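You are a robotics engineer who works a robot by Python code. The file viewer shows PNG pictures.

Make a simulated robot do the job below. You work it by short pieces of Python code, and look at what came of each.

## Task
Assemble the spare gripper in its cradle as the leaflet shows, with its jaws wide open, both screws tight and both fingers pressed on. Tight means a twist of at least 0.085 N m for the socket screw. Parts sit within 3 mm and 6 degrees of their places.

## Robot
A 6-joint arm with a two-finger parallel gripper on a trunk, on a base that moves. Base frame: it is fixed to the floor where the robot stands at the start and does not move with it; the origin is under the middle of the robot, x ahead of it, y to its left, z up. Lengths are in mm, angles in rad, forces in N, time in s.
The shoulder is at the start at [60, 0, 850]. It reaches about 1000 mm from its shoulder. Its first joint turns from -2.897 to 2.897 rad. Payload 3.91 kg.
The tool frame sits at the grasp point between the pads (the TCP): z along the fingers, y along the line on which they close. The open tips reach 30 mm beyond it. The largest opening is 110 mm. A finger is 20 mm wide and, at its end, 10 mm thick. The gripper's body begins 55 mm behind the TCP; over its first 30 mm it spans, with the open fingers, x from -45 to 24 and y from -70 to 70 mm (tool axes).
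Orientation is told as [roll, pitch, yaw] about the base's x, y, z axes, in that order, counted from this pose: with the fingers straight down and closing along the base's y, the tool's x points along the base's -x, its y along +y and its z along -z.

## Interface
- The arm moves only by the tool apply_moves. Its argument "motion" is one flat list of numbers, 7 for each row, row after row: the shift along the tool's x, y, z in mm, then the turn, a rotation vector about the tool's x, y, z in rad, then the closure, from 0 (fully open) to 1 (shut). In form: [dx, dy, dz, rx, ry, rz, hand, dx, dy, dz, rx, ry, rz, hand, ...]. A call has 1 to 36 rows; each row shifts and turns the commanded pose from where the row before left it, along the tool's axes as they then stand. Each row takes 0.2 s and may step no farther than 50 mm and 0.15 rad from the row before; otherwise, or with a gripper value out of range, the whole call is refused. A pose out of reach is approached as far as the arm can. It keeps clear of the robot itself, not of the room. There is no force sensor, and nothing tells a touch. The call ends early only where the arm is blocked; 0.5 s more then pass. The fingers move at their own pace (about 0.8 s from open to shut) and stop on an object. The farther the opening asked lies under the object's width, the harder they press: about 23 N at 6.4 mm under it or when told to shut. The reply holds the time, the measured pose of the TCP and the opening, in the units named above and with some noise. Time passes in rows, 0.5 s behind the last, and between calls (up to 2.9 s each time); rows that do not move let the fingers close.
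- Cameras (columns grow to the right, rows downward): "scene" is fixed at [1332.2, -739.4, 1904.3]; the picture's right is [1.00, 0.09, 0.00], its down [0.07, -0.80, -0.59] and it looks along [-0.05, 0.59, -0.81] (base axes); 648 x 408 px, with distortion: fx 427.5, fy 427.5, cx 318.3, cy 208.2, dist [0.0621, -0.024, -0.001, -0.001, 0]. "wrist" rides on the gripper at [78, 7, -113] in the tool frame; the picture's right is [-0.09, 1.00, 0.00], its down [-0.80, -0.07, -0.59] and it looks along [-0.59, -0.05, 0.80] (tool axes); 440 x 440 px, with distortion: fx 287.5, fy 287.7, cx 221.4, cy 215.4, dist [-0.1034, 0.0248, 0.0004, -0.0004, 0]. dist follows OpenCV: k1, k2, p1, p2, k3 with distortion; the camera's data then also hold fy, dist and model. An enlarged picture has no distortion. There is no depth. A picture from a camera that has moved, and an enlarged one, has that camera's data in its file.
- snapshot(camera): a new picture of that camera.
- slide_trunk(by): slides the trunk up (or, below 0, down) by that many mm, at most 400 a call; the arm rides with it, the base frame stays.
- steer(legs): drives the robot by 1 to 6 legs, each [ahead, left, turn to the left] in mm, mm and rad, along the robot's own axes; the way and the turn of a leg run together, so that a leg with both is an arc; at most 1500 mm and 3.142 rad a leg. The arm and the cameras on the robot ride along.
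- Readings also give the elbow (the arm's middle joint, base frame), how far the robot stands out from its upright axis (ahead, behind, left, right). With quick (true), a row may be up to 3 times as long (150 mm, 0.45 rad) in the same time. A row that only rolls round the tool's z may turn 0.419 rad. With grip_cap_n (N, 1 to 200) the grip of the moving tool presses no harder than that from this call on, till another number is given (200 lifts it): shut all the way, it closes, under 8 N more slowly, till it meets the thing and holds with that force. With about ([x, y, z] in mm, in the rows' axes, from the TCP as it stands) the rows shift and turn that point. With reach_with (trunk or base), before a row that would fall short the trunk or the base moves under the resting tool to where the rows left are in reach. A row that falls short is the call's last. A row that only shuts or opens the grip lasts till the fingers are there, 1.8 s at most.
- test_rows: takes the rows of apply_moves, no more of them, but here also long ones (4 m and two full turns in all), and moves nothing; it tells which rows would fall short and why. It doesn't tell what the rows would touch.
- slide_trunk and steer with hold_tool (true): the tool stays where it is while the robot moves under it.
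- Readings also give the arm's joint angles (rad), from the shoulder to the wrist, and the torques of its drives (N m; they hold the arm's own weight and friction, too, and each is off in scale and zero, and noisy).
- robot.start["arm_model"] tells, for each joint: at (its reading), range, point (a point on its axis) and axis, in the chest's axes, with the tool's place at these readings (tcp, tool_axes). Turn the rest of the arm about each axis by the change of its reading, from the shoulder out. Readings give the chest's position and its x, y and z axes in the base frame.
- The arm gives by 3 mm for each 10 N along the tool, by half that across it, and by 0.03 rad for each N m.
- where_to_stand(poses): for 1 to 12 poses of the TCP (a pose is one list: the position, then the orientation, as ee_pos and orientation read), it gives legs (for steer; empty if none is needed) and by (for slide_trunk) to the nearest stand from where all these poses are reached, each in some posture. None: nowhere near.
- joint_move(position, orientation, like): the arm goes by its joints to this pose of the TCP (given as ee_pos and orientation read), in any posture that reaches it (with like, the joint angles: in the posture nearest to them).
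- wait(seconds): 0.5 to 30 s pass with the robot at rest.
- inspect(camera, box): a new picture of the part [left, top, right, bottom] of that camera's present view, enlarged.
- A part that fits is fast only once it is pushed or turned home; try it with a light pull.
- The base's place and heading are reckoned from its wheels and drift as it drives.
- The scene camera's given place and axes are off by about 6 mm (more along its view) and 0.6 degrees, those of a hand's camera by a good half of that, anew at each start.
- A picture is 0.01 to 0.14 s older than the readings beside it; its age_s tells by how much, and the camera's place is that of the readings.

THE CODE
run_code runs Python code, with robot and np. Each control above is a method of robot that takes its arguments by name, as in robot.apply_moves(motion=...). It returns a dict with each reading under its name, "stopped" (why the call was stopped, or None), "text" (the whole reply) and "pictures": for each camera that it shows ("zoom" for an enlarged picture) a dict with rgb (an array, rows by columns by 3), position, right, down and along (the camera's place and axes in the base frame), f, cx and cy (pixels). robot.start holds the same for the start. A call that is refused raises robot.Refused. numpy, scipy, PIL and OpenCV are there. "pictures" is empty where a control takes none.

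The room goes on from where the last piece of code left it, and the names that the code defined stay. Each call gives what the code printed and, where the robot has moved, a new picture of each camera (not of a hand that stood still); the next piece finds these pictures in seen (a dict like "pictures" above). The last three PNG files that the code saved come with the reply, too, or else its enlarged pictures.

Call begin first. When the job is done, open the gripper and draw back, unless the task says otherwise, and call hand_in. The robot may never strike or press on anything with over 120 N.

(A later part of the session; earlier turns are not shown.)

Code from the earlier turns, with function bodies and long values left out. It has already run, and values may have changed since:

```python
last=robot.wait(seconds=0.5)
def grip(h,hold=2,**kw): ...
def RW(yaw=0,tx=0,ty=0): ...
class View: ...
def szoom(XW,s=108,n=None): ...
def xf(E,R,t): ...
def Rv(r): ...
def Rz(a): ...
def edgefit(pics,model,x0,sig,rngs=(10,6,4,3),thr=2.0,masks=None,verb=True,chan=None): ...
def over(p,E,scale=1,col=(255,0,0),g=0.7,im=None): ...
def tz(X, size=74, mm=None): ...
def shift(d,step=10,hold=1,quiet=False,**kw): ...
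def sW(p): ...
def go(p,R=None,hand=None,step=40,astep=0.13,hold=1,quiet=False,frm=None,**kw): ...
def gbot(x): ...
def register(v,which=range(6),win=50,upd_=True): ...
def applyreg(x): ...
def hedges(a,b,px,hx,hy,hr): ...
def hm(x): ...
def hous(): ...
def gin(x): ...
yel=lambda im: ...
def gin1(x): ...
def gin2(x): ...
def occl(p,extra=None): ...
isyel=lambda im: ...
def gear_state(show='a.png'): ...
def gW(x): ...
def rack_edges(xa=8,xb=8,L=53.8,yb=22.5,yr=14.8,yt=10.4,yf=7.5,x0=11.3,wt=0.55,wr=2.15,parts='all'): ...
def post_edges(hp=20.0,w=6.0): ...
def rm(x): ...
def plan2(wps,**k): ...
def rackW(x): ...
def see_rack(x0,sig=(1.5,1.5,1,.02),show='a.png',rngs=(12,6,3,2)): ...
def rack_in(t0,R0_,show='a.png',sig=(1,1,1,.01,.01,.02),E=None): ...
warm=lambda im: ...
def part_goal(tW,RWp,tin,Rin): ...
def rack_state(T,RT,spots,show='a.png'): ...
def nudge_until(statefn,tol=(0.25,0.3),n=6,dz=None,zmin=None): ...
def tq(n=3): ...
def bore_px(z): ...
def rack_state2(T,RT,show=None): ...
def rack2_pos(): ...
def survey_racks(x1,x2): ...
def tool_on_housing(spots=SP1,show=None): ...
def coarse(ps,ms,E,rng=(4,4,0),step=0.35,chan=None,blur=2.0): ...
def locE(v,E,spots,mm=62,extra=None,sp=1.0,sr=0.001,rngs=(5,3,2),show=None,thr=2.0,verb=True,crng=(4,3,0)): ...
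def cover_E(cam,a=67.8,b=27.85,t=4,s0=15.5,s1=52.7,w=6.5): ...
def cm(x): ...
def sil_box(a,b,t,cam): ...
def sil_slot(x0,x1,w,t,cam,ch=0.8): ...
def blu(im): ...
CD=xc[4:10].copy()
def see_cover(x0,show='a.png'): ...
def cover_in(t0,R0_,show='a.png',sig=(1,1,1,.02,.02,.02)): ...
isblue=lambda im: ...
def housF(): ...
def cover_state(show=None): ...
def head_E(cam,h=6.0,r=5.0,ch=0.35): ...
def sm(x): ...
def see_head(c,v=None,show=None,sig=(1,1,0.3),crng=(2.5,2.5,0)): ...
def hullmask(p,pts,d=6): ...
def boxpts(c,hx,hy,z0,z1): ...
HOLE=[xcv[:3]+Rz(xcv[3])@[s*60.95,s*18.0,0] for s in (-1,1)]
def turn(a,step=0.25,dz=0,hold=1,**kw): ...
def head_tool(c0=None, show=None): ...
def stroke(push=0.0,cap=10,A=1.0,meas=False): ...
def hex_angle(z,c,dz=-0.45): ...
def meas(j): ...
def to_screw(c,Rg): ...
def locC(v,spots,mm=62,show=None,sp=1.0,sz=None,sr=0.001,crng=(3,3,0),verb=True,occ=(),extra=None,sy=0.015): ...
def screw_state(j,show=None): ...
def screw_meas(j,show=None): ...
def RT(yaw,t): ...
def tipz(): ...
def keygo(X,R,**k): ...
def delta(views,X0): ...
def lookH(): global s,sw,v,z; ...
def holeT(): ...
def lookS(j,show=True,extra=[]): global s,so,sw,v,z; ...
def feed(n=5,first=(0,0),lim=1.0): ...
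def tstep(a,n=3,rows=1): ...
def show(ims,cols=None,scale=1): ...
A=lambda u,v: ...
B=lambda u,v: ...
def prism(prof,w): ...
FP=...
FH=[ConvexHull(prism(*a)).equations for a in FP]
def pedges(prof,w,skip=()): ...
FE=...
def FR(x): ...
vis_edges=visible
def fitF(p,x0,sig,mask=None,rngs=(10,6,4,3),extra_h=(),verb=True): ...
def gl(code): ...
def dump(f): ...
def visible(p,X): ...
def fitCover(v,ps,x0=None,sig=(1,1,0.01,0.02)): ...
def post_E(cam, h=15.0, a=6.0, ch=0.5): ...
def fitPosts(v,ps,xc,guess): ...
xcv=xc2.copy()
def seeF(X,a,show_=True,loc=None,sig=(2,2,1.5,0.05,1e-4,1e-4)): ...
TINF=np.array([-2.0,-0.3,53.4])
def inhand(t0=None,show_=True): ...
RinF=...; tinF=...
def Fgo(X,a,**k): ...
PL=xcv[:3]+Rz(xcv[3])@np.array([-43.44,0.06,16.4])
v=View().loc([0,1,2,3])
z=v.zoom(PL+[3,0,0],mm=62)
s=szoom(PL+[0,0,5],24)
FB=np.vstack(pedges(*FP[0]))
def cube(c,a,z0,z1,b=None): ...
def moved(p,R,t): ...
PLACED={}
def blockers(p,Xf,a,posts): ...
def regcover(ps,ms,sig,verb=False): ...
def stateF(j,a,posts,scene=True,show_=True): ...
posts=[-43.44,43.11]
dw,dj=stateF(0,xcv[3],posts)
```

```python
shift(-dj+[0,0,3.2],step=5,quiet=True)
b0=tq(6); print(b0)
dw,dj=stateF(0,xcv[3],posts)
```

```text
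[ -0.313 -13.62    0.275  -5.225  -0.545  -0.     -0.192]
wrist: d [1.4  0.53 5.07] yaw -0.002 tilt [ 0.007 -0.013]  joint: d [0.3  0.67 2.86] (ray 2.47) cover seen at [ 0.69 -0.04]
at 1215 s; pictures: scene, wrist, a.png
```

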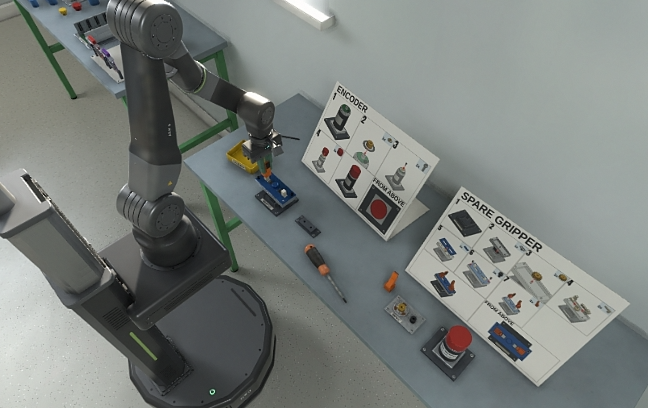

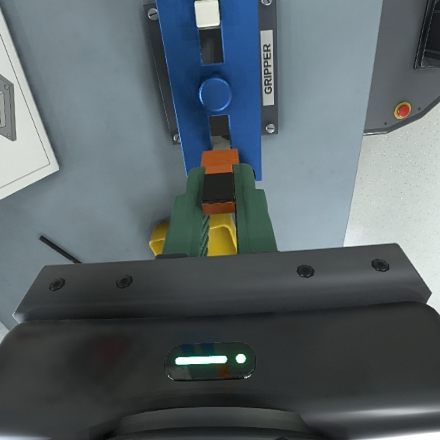

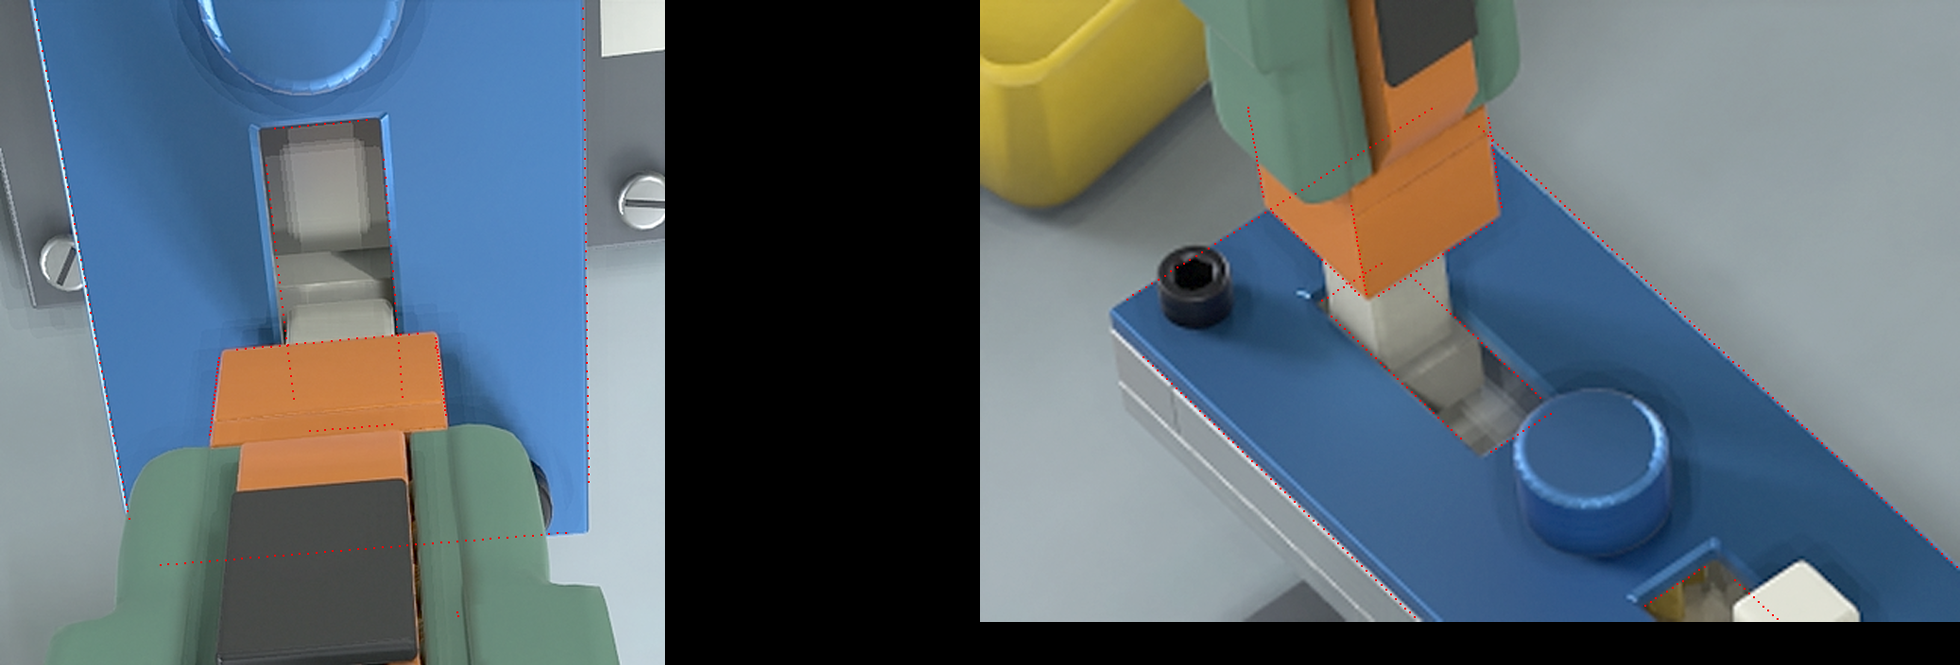

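```python
shift(np.array([-0.5,-0.6,-1.3]),quiet=True)
dw,dj=stateF(0,xcv[3],posts,show_=False)
def stepF(j,a,dz=-1.3,corr=True,show_=False):
    global dw,dj
    c=np.clip(-0.7*dj[:2],-0.7,0.7)*(np.abs(dj[:2])>0.25) if corr else np.zeros(2)
    shift(np.array([c[0],c[1],dz]),quiet=True)
    t=tq(3)-b0; print('tq',np.round(t,2))
    dw,dj=stateF(j,a,posts,show_=show_)
    return t
for i in range(4):
    t=stepF(0,xcv[3],show_=True)
    if t[1]>0.9: break
```

```text
wrist: d [ 0.69 -0.2   4.27] yaw -0.002 tilt [ 0.006 -0.013]  joint: d [-0.39 -0.06  2.09] (ray 2.43) cover seen at [ 0.68 -0.06]
tq [ 0.15  0.15  0.01 -0.   -0.   -0.01  0.01]
wrist: d [ 1.31 -0.27  3.49] yaw -0.002 tilt [ 0.007 -0.012]  joint: d [ 0.18 -0.13  1.19] (ray 2.57) cover seen at [ 0.69 -0.05]
tq [ 0.06  0.02  0.08  0.12  0.02  0.01 -0.01]
wrist: d [ 1.21 -1.04  2.03] yaw -0.002 tilt [ 0.007 -0.012]  joint: d [ 0.1  -0.91 -0.21] (ray 2.50) cover seen at [ 0.69 -0.06]
tq [ 0.07  0.46 -0.    0.39  0.02 -0.02  0.02]
wrist: d [ 1.03 -0.39  0.8 ] yaw -0.002 tilt [ 0.007 -0.014]  joint: d [-0.04 -0.25 -1.35] (ray 2.41) cover seen at [ 0.68 -0.07]
tq [ 0.02 -0.36  0.14  0.39  0.02 -0.    0.04]
wrist: d [ 1.32  0.12 -1.45] yaw -0.002 tilt [ 0.006 -0.012]  joint: d [ 0.16  0.26 -3.8 ] (ray 2.63) cover seen at [ 0.69 -0.05]
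at 1222 s; pictures: scene, wrist, a.png
```

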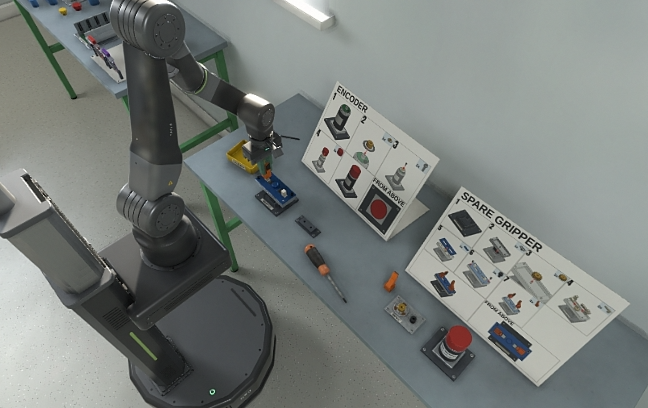

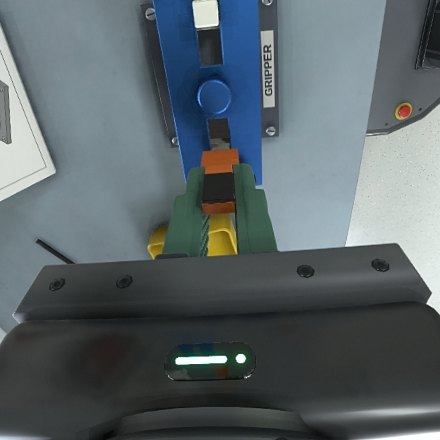

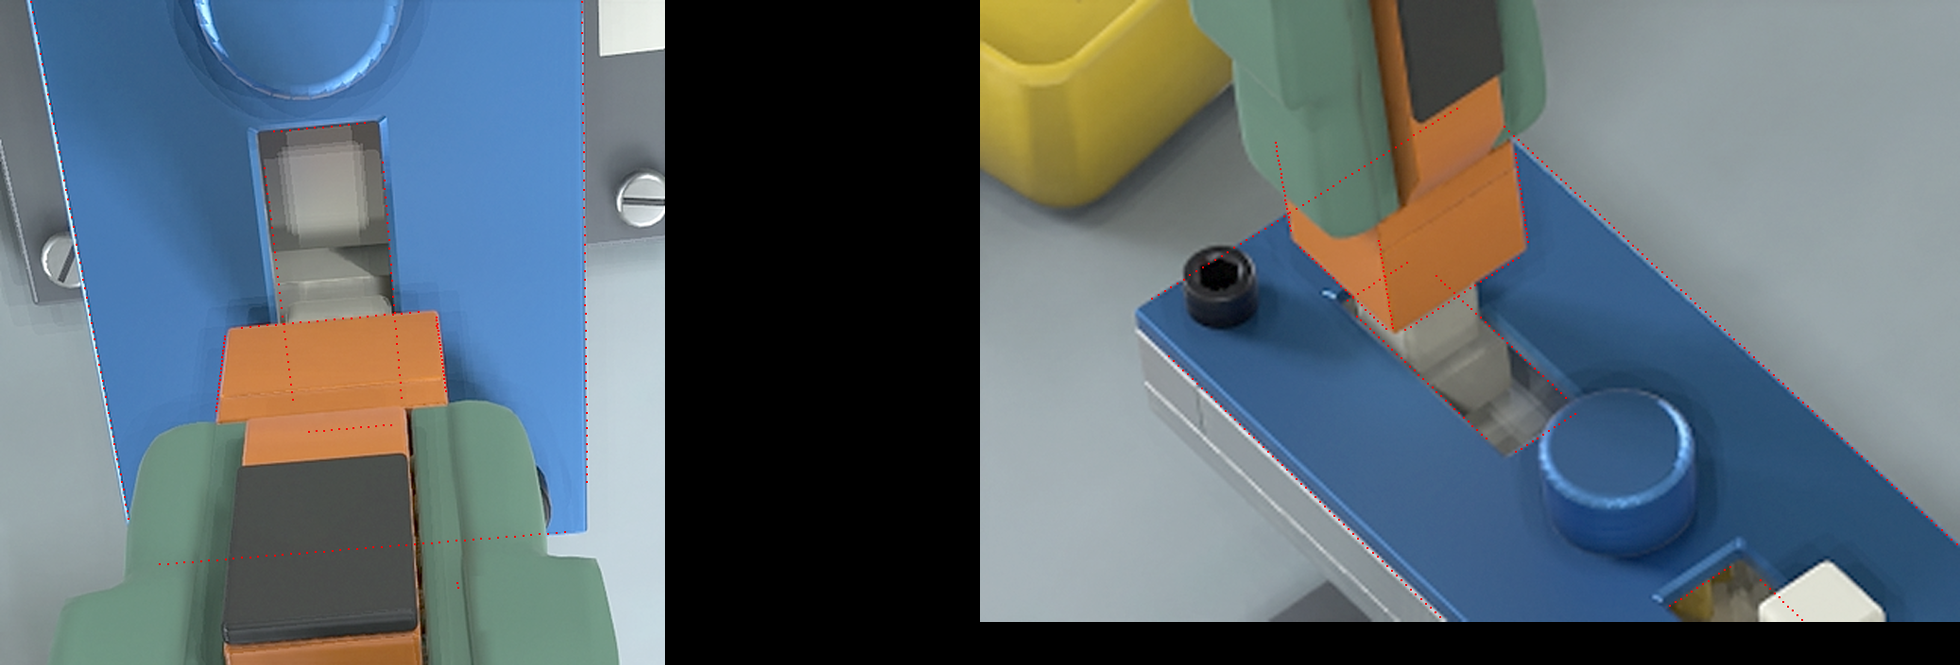

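```python
for i in range(10):
    t=stepF(0,xcv[3],show_=True)
    if t[1]>0.9 or dj[2]<-16: break
```

```text
tq [ 0.07 -0.08  0.2   0.18 -0.02 -0.01  0.01]
wrist: d [ 1.05  0.21 -3.45] yaw -0.002 tilt [ 0.007 -0.011]  joint: d [-0.15  0.36 -5.87] (ray 2.71) cover seen at [ 0.69 -0.05]
tq [ 0.16 -0.09  0.18  0.38 -0.03  0.    0.01]
wrist: d [ 1.58  0.22 -4.97] yaw -0.003 tilt [ 0.006 -0.012]  joint: d [ 0.4   0.36 -7.36] (ray 2.67) cover seen at [ 0.7  -0.03]
tq [-0.21 -0.11  0.03  0.49  0.01 -0.    0.03]
wrist: d [ 1.47 -0.51 -5.43] yaw -0.003 tilt [ 0.007 -0.013]  joint: d [ 0.35 -0.37 -7.7 ] (ray 2.54) cover seen at [ 0.69 -0.05]
tq [ 0.08 -0.07  0.22  0.67  0.08  0.05 -0.03]
wrist: d [ 0.62 -0.5  -6.91] yaw -0.003 tilt [ 0.006 -0.013]  joint: d [-0.52 -0.36 -9.22] (ray 2.58) cover seen at [ 0.69 -0.05]
tq [ 0.15 -0.15 -0.03  0.42 -0.02  0.02  0.01]
wrist: d [ 1.18 -0.46 -8.42] yaw -0.003 tilt [ 0.005 -0.011]  joint: d [  0.02  -0.32 -10.78] (ray 2.64) cover seen at [ 0.69 -0.05]
tq [ 0.24 -0.32  0.24  0.56  0.02 -0.01 -0.02]
wrist: d [ 1.57  0.17 -9.38] yaw -0.003 tilt [ 0.008 -0.013]  joint: d [  0.42   0.32 -11.71] (ray 2.60) cover seen at [ 0.69 -0.05]
tq [ 0.08 -0.26  0.09  0.49  0.07  0.    0.01]
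wrist: d [ 0.73  0.13 -9.87] yaw -0.003 tilt [ 0.006 -0.012]  joint: d [ -0.43   0.27 -12.22] (ray 2.62) cover seen at [ 0.7  -0.05]
tq [-0.17 -0.31  0.19  0.62  0.02  0.03  0.04]
wrist: d [  0.88  -0.51 -12.21] yaw -0.003 tilt [ 0.007 -0.014]  joint: d [ -0.24  -0.37 -14.47] (ray 2.53) cover seen at [ 0.72 -0.03]
tq [-0.1  -0.4   0.14  0.56 -0.    0.02  0.03]
wrist: d [  1.38  -0.19 -12.92] yaw -0.003 tilt [ 0.007 -0.011]  joint: d [  0.16  -0.05 -15.4 ] (ray 2.76) cover seen at [ 0.71 -0.03]
tq [ 0.09 -0.15  0.06  0.85  0.07 -0.08  0.02]
wrist: d [  1.23   0.44 -13.99] yaw -0.003 tilt [ 0.006 -0.012]  joint: d [  0.02   0.58 -16.45] (ray 2.75) cover seen at [ 0.71 -0.02]
at 1238 s; pictures: scene, wrist, a.png
```

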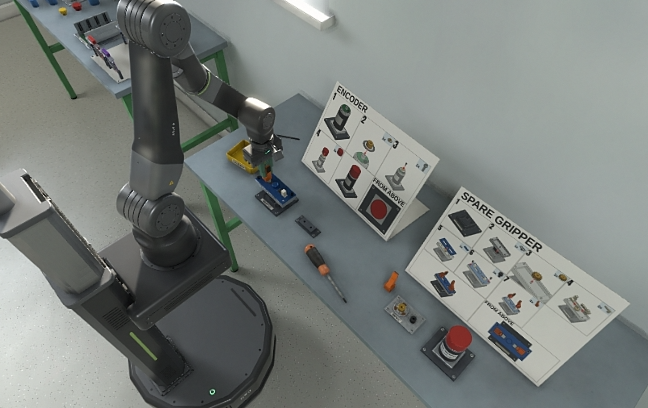

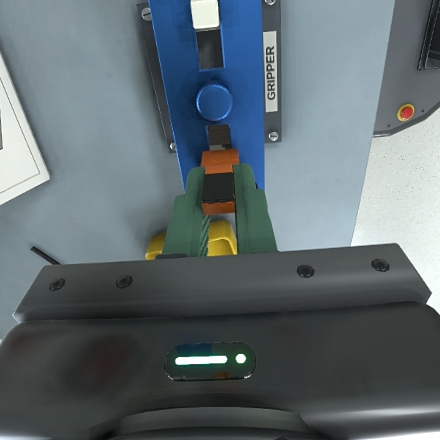

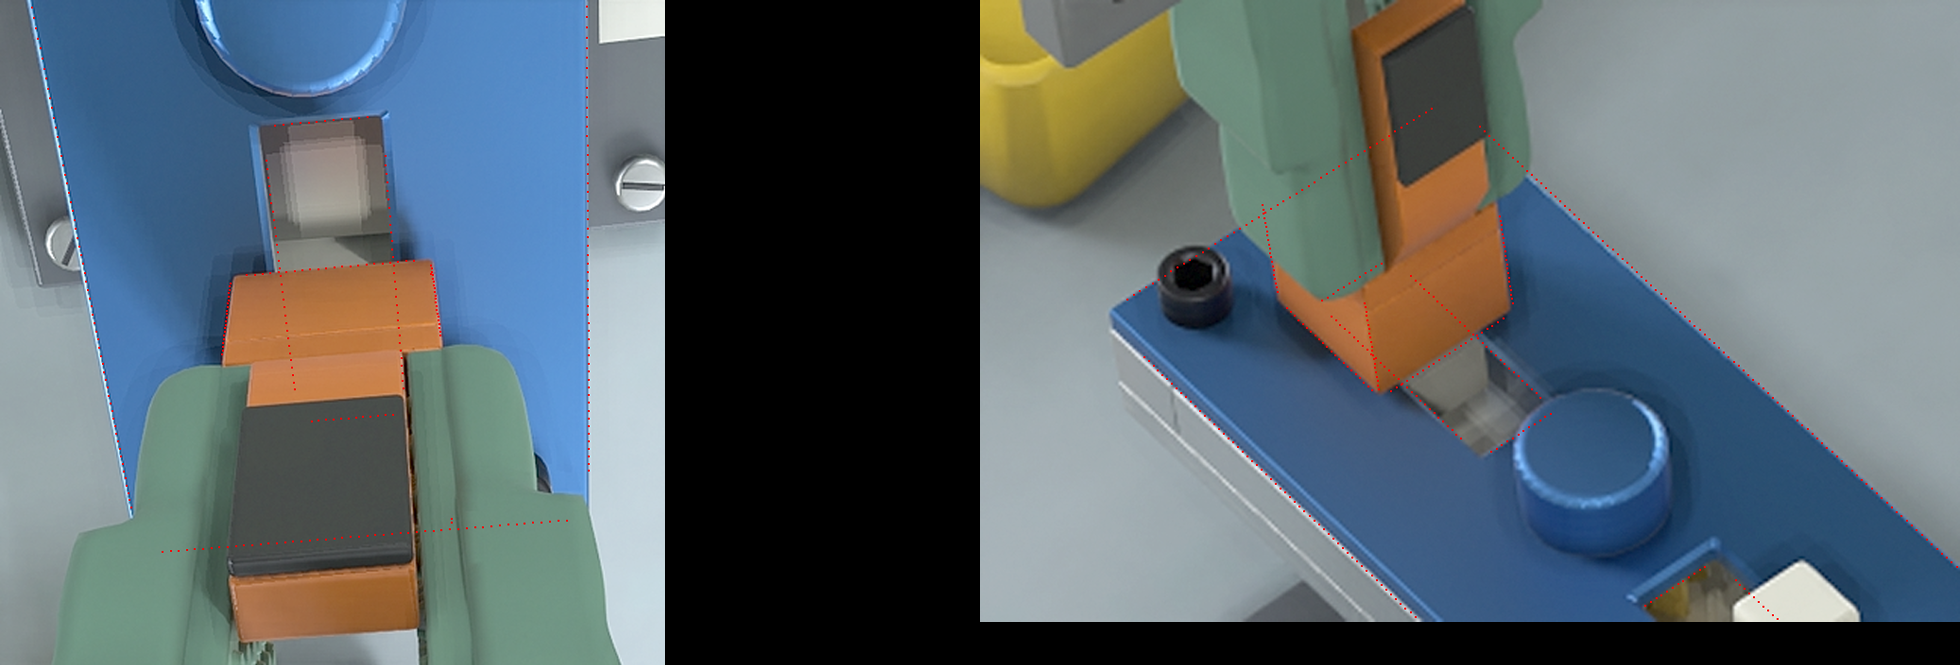

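```python
def whole():
    s=szoom(np.array([0,0,70.]),60); return s['rgb']
W0=whole()
for i in range(4):
    t=stepF(0,xcv[3],dz=-1.2,show_=False)
    if t[1]>1.2: break
W1=whole()
z=tz(np.array([9,0,50.]),mm=50)
show([W0,W1,np.uint8(np.clip(128+2*(W1.astype(int)-W0),0,255)),z['rgb']],2,1.5)
```

```text
tq [-0.42  0.74 -0.04  1.29  0.41 -0.03 -0.  ]
wrist: d [  1.12   0.41 -14.02] yaw -0.002 tilt [ 0.004 -0.012]  joint: d [ -0.05   0.55 -16.41] (ray 2.66) cover seen at [ 0.5  -0.01]
tq [ 0.08  1.82 -0.09  2.32  0.53  0.21 -0.02]
wrist: d [  1.08   0.33 -14.02] yaw -0.002 tilt [ 0.005 -0.013]  joint: d [ -0.09   0.48 -16.39] (ray 2.66) cover seen at [ 0.54 -0.05]
at 1241 s; pictures: scene, wrist, a.png
```

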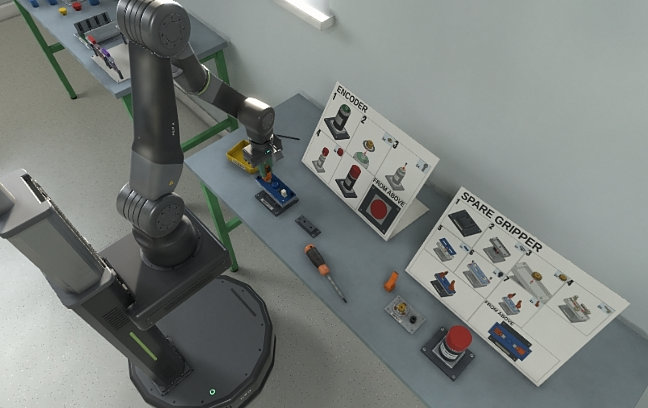

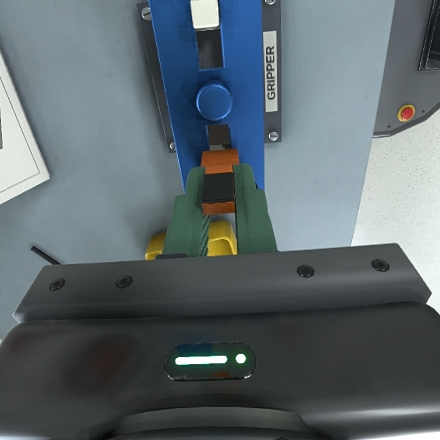

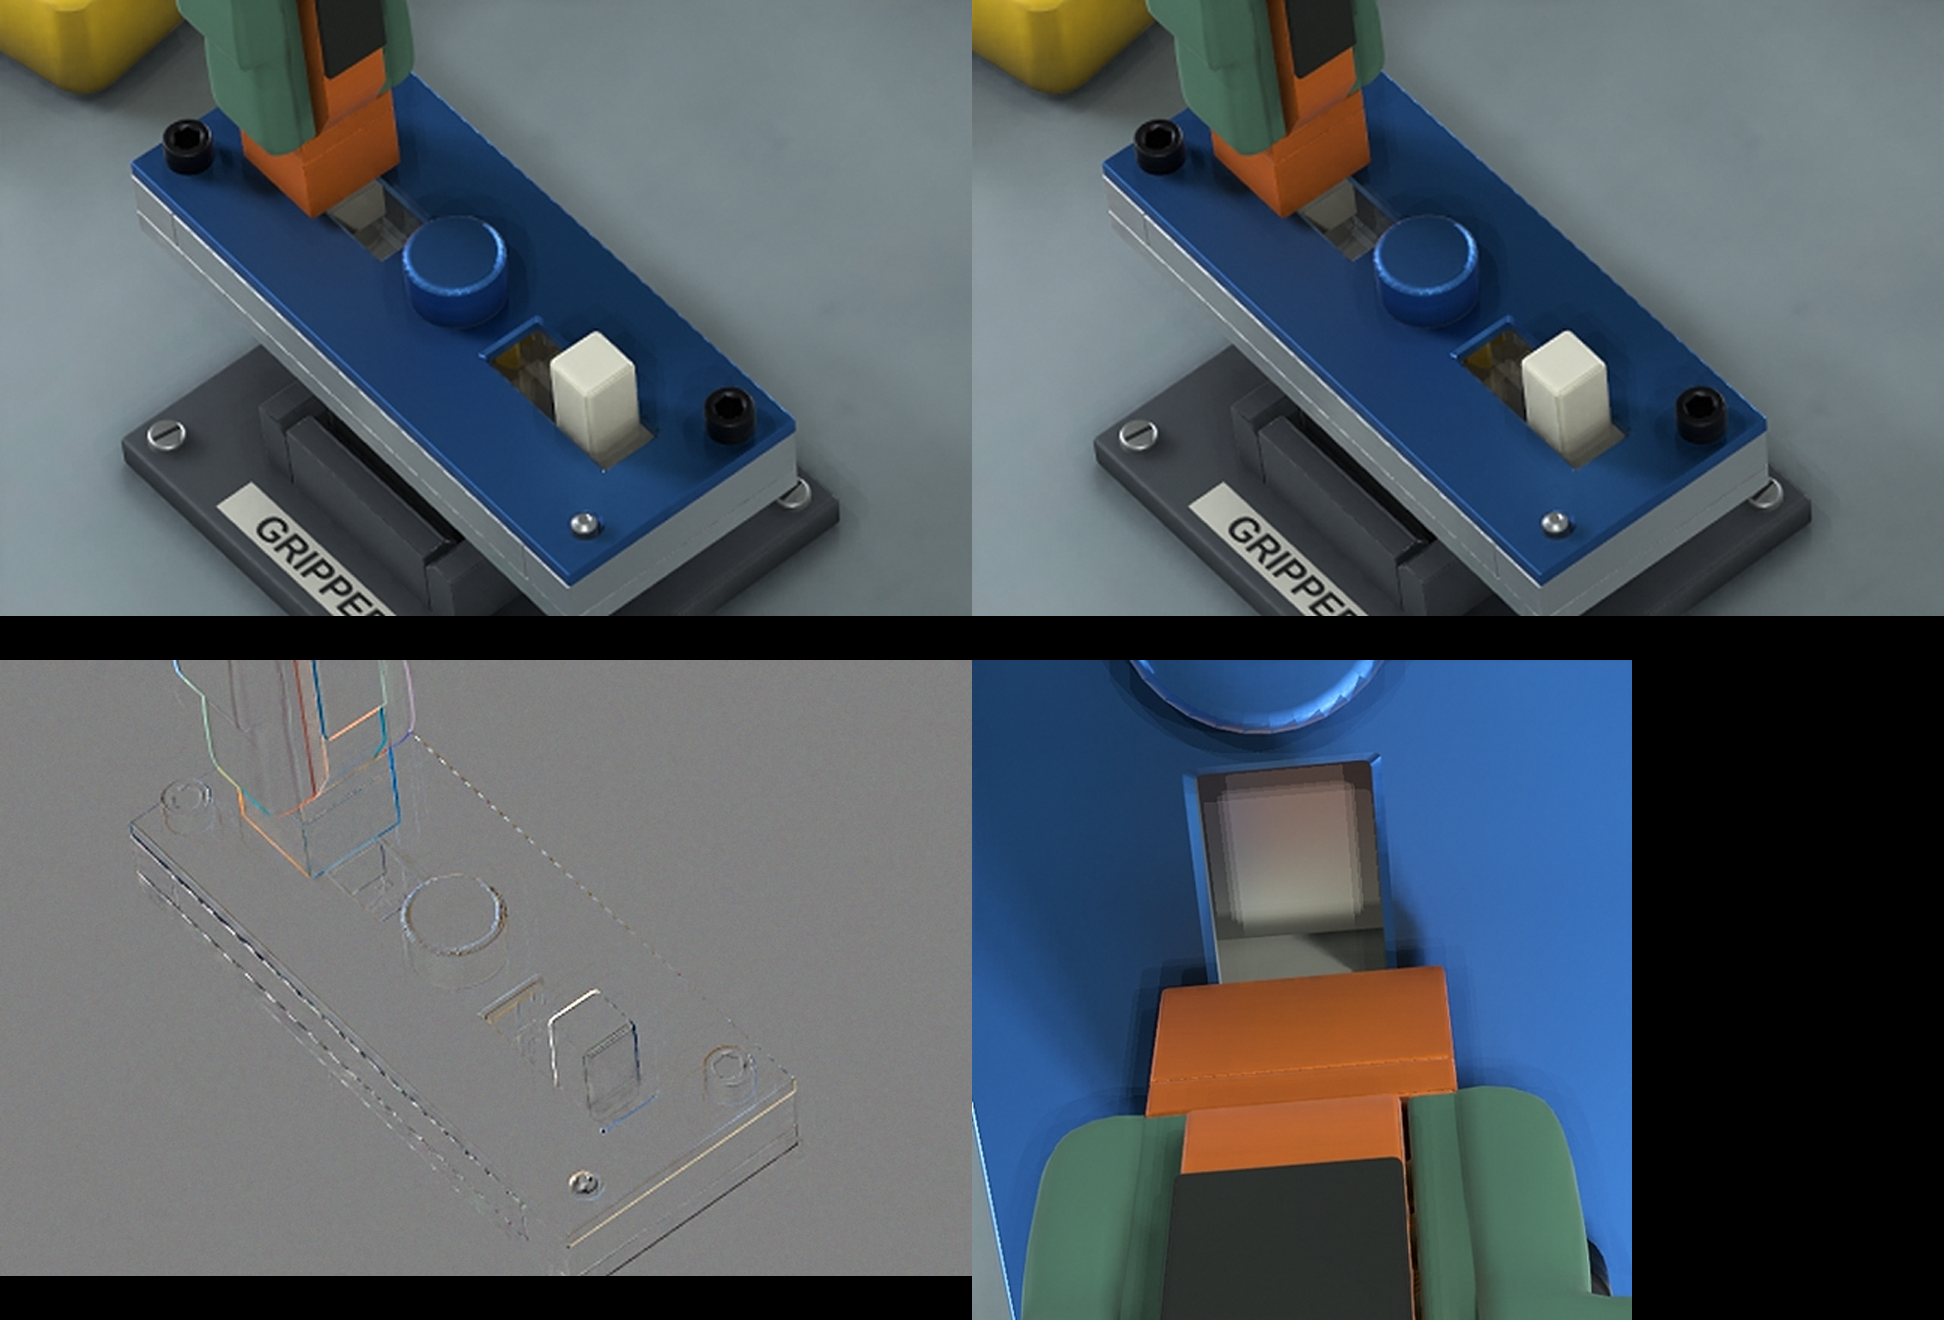

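```python
for i in range(4):
    t=stepF(0,xcv[3],dz=-1.3,corr=False,show_=False)
    if t[1]>8: break
W1=whole()
z=tz(np.array([9,0,50.]),mm=50)
show([W0,W1,np.uint8(np.clip(128+2*(W1.astype(int)-W0),0,255)),z['rgb']],2,1.5)
inhand(tinF,show_=False)
```

```text
tq [-0.37  2.84  0.27  2.77  0.72  0.13  0.01]
wrist: d [  1.04   0.3  -14.  ] yaw -0.001 tilt [ 0.007 -0.012]  joint: d [ -0.14   0.44 -16.39] (ray 2.66) cover seen at [ 0.59 -0.13]
tq [-0.17  4.97  0.05  3.7   0.75  0.17  0.05]
wrist: d [  1.03   0.32 -14.05] yaw -0.001 tilt [ 0.007 -0.012]  joint: d [ -0.21   0.47 -16.55] (ray 2.80) cover seen at [ 0.59 -0.15]
tq [-0.13  5.54 -0.04  3.59  0.85 -0.21  0.05]
wrist: d [  0.98   0.46 -14.18] yaw -0.002 tilt [ 0.006 -0.011]  joint: d [ -0.29   0.61 -16.76] (ray 2.88) cover seen at [ 0.26 -0.08]
tq [ 0.18  6.38 -0.07  4.43  0.95  0.06  0.03]
wrist: d [  0.94   0.46 -14.23] yaw -0.001 tilt [ 0.008 -0.012]  joint: d [ -0.31   0.61 -16.75] (ray 2.82) cover seen at [ 0.25 -0.09]
fit [-1.371  0.148 52.161  0.003 -0.009 -0.006] sd [0.103 0.038 0.254 0.001 0.001 0.003] n [262] rms 0.61
at 1247 s; pictures: scene, wrist, a.png
```

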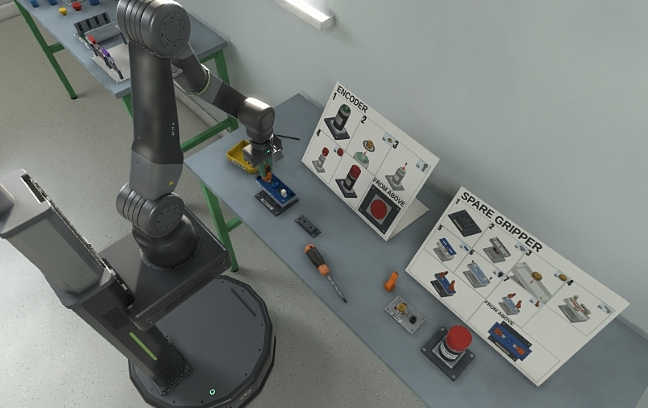

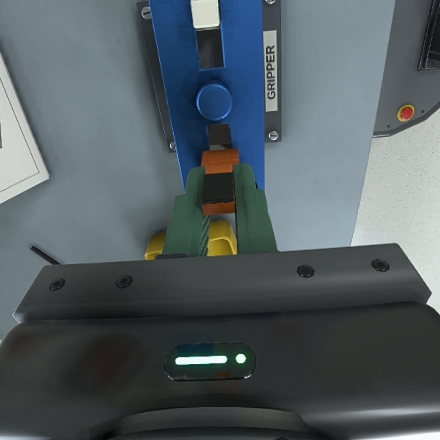

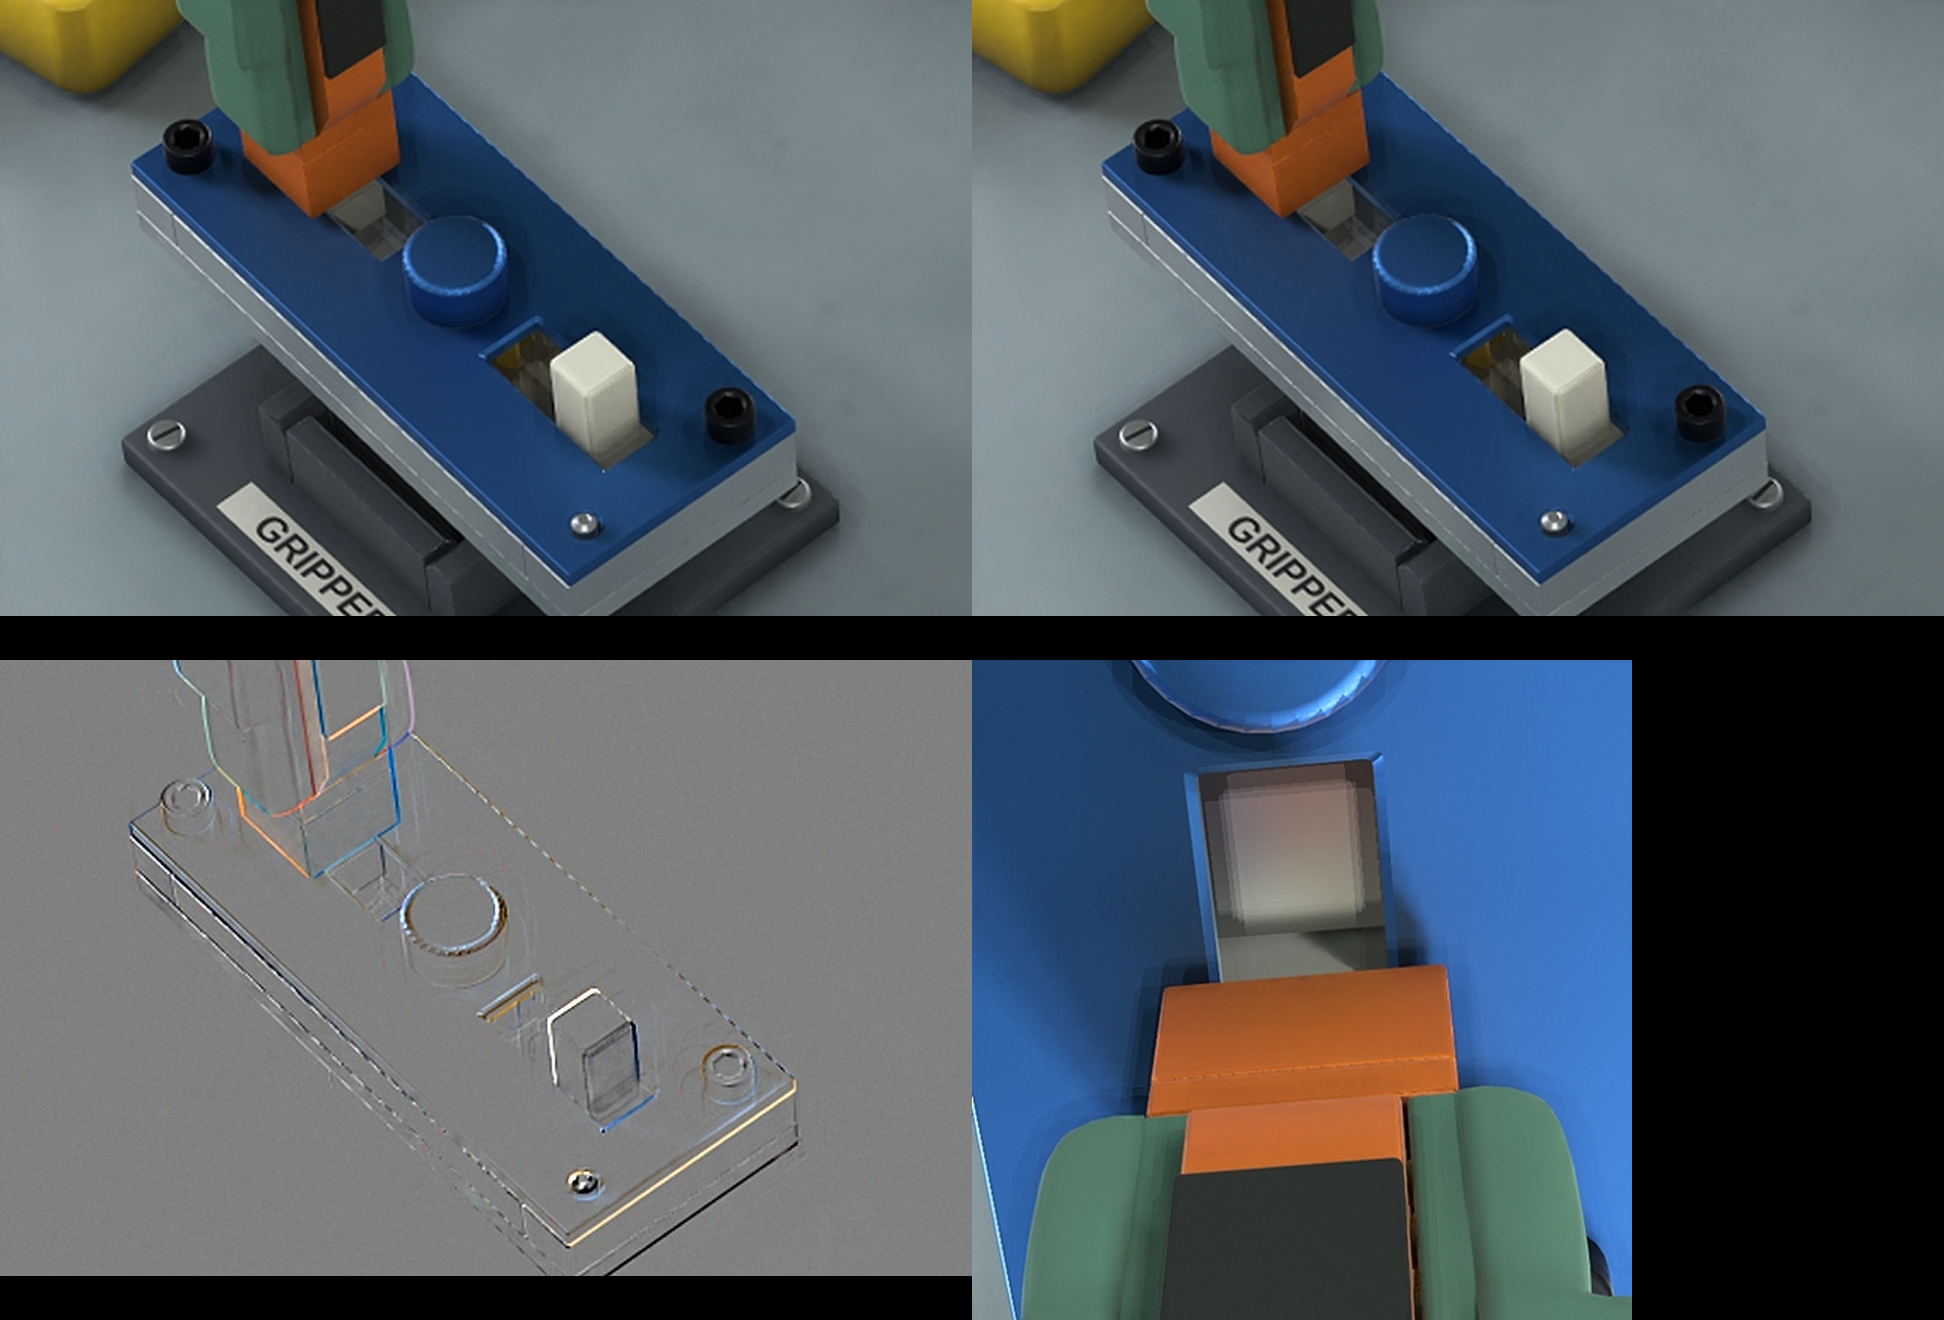

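```python
shift(np.array([0,0,4.5]),step=2,quiet=True); print(tq(2)-b0)
for i in range(4):
    t=stepF(0,xcv[3],dz=1.3,corr=False,show_=False)
    if t[1]<-1.0: break
W1=whole()
z=tz(np.array([9,0,50.]),mm=50)
show([W0,W1,np.uint8(np.clip(128+2*(W1.astype(int)-W0),0,255)),z['rgb']],2,1.5)
```

```text
[-0.067  2.785  0.055  2.625  0.625  0.14   0.012]
tq [-0.09  1.94  0.02  2.14  0.45  0.22  0.04]
wrist: d [  0.94   0.32 -14.03] yaw -0.003 tilt [ 0.009 -0.013]  joint: d [ -0.36   0.48 -16.63] (ray 2.92) cover seen at [ 0.61 -0.16]
tq [-0.04  1.19  0.08  1.84  0.34  0.22 -0.02]
wrist: d [  0.88   0.21 -14.05] yaw -0.002 tilt [ 0.01  -0.013]  joint: d [ -0.37   0.36 -16.57] (ray 2.82) cover seen at [ 0.63 -0.16]
tq [ 0.31 -0.34  0.04  0.81 -0.01  0.07  0.04]
wrist: d [  0.54   0.31 -13.88] yaw -0.004 tilt [ 0.014 -0.011]  joint: d [ -0.72   0.46 -16.38] (ray 2.81) cover seen at [ 0.62 -0.14]
tq [ 0.   -1.11  0.03  0.65  0.11  0.31  0.08]
wrist: d [  0.4    0.16 -13.37] yaw -0.003 tilt [ 0.012 -0.012]  joint: d [ -0.94   0.32 -16.05] (ray 3.00) cover seen at [ 0.75 -0.14]
at 1255 s; pictures: scene, wrist, a.png
```

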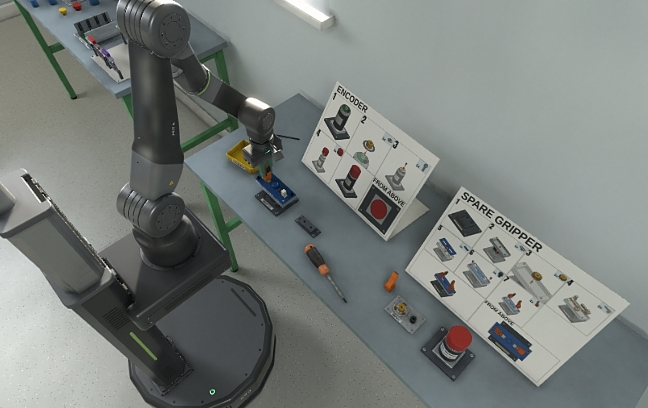

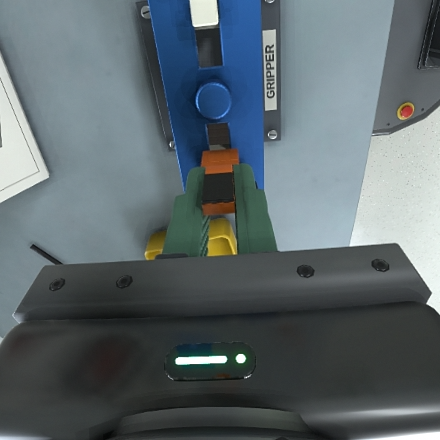

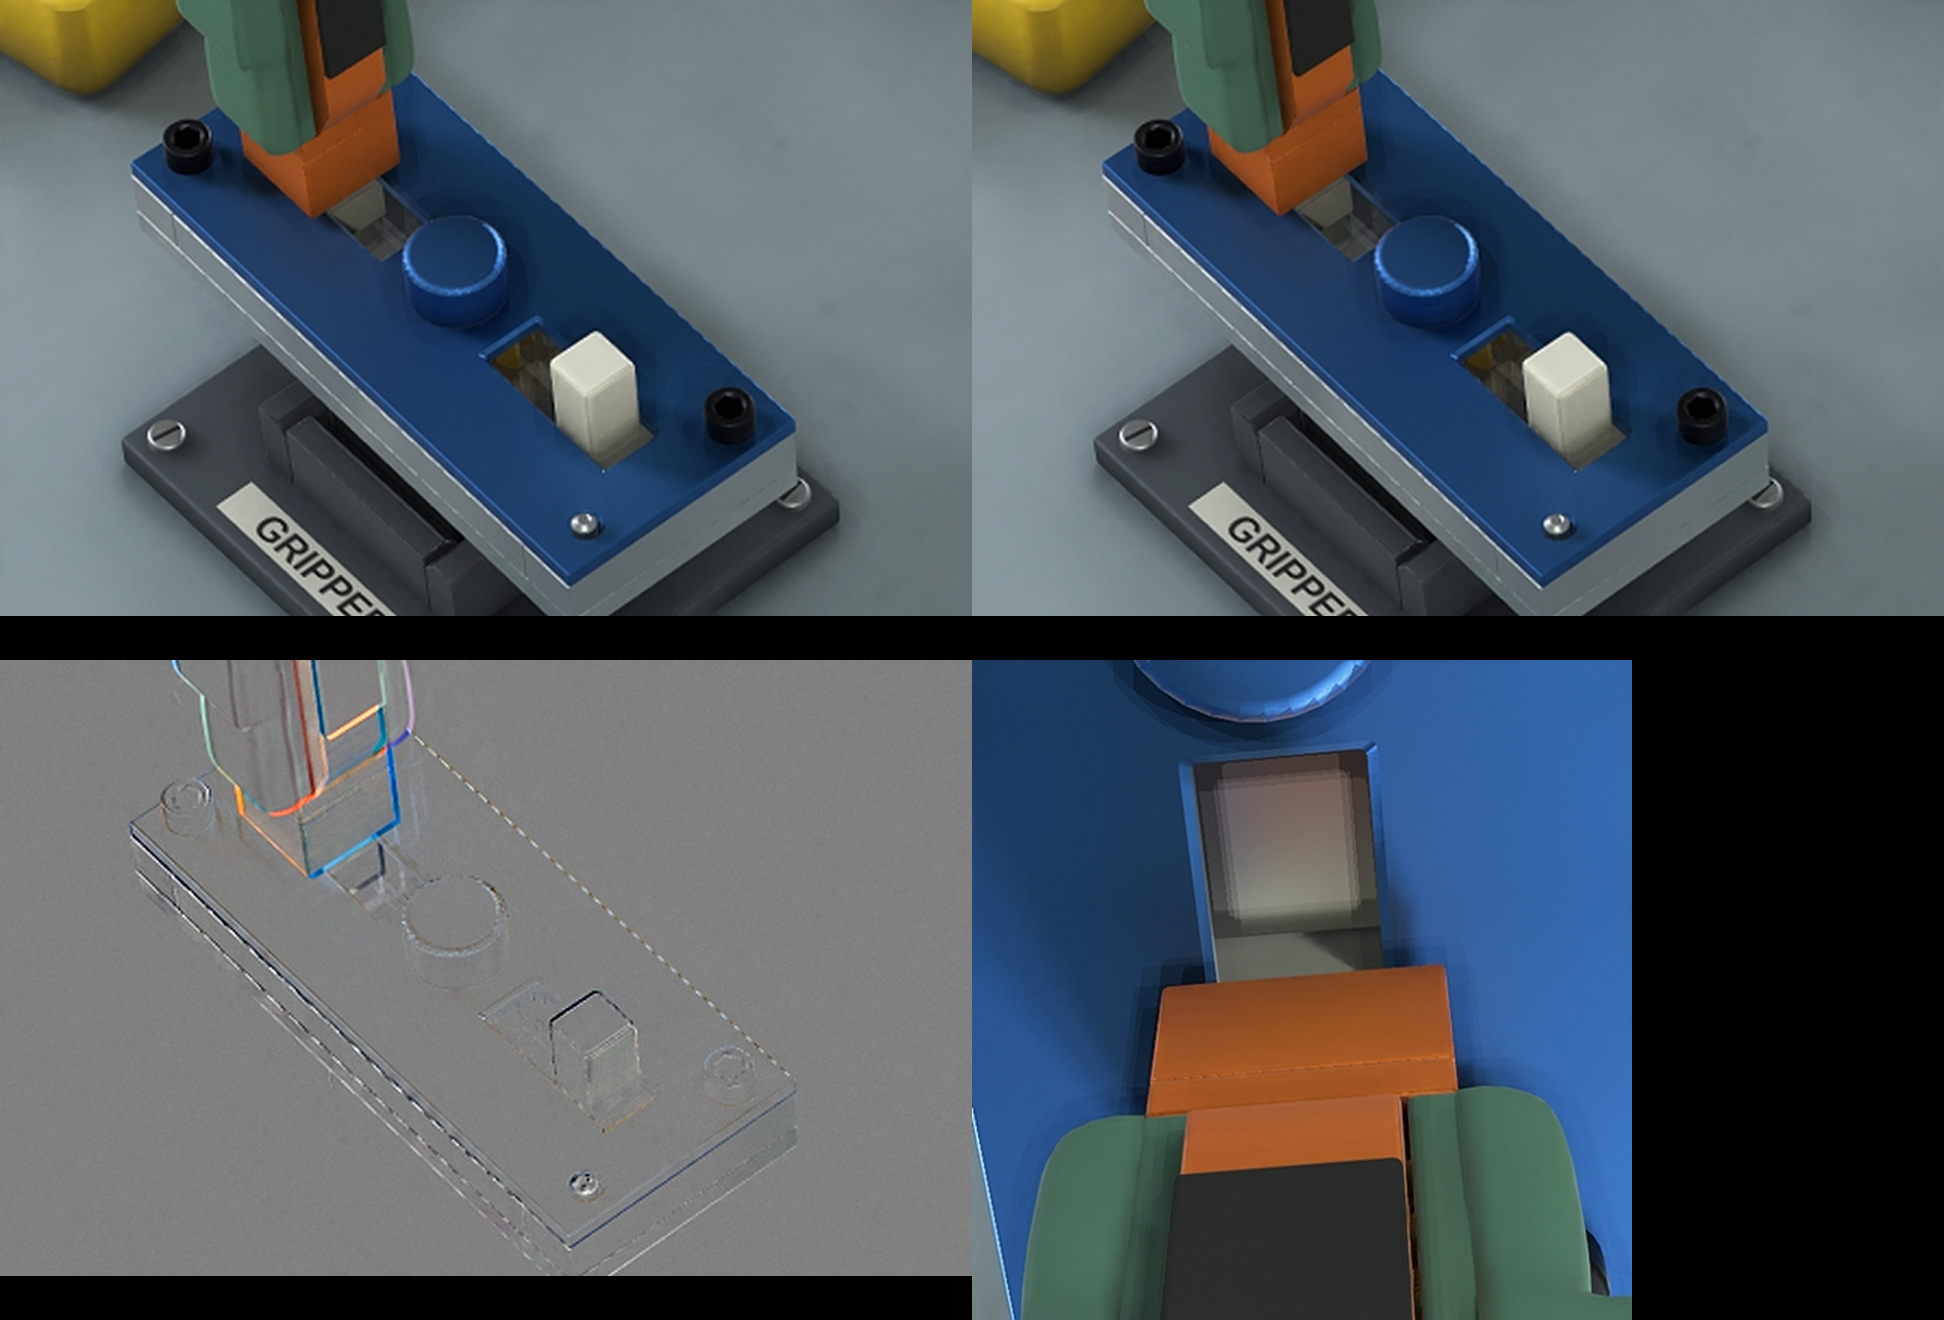

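```python
for i in range(2):
    t=stepF(0,xcv[3],dz=1.3,corr=False,show_=False)
W1=whole()
z=tz(np.array([9,0,50.]),mm=50)
show([W0,W1,np.uint8(np.clip(128+2*(W1.astype(int)-W0),0,255)),z['rgb']],2,1.5)
```

```text
tq [ 0.17 -1.27  0.02 -0.14 -0.12  0.11  0.06]
wrist: d [  0.41   0.15 -13.25] yaw -0.002 tilt [ 0.014 -0.01 ]  joint: d [ -1.     0.32 -16.06] (ray 3.15) cover seen at [ 1.   -0.01]
tq [-0.3  -2.41  0.02 -0.15 -0.11  0.28  0.09]
wrist: d [  0.37   0.13 -13.2 ] yaw -0.004 tilt [ 0.015 -0.012]  joint: d [ -1.03   0.29 -15.97] (ray 3.11) cover seen at [0.52 0.29]
at 1258 s; pictures: scene, wrist, a.png
```

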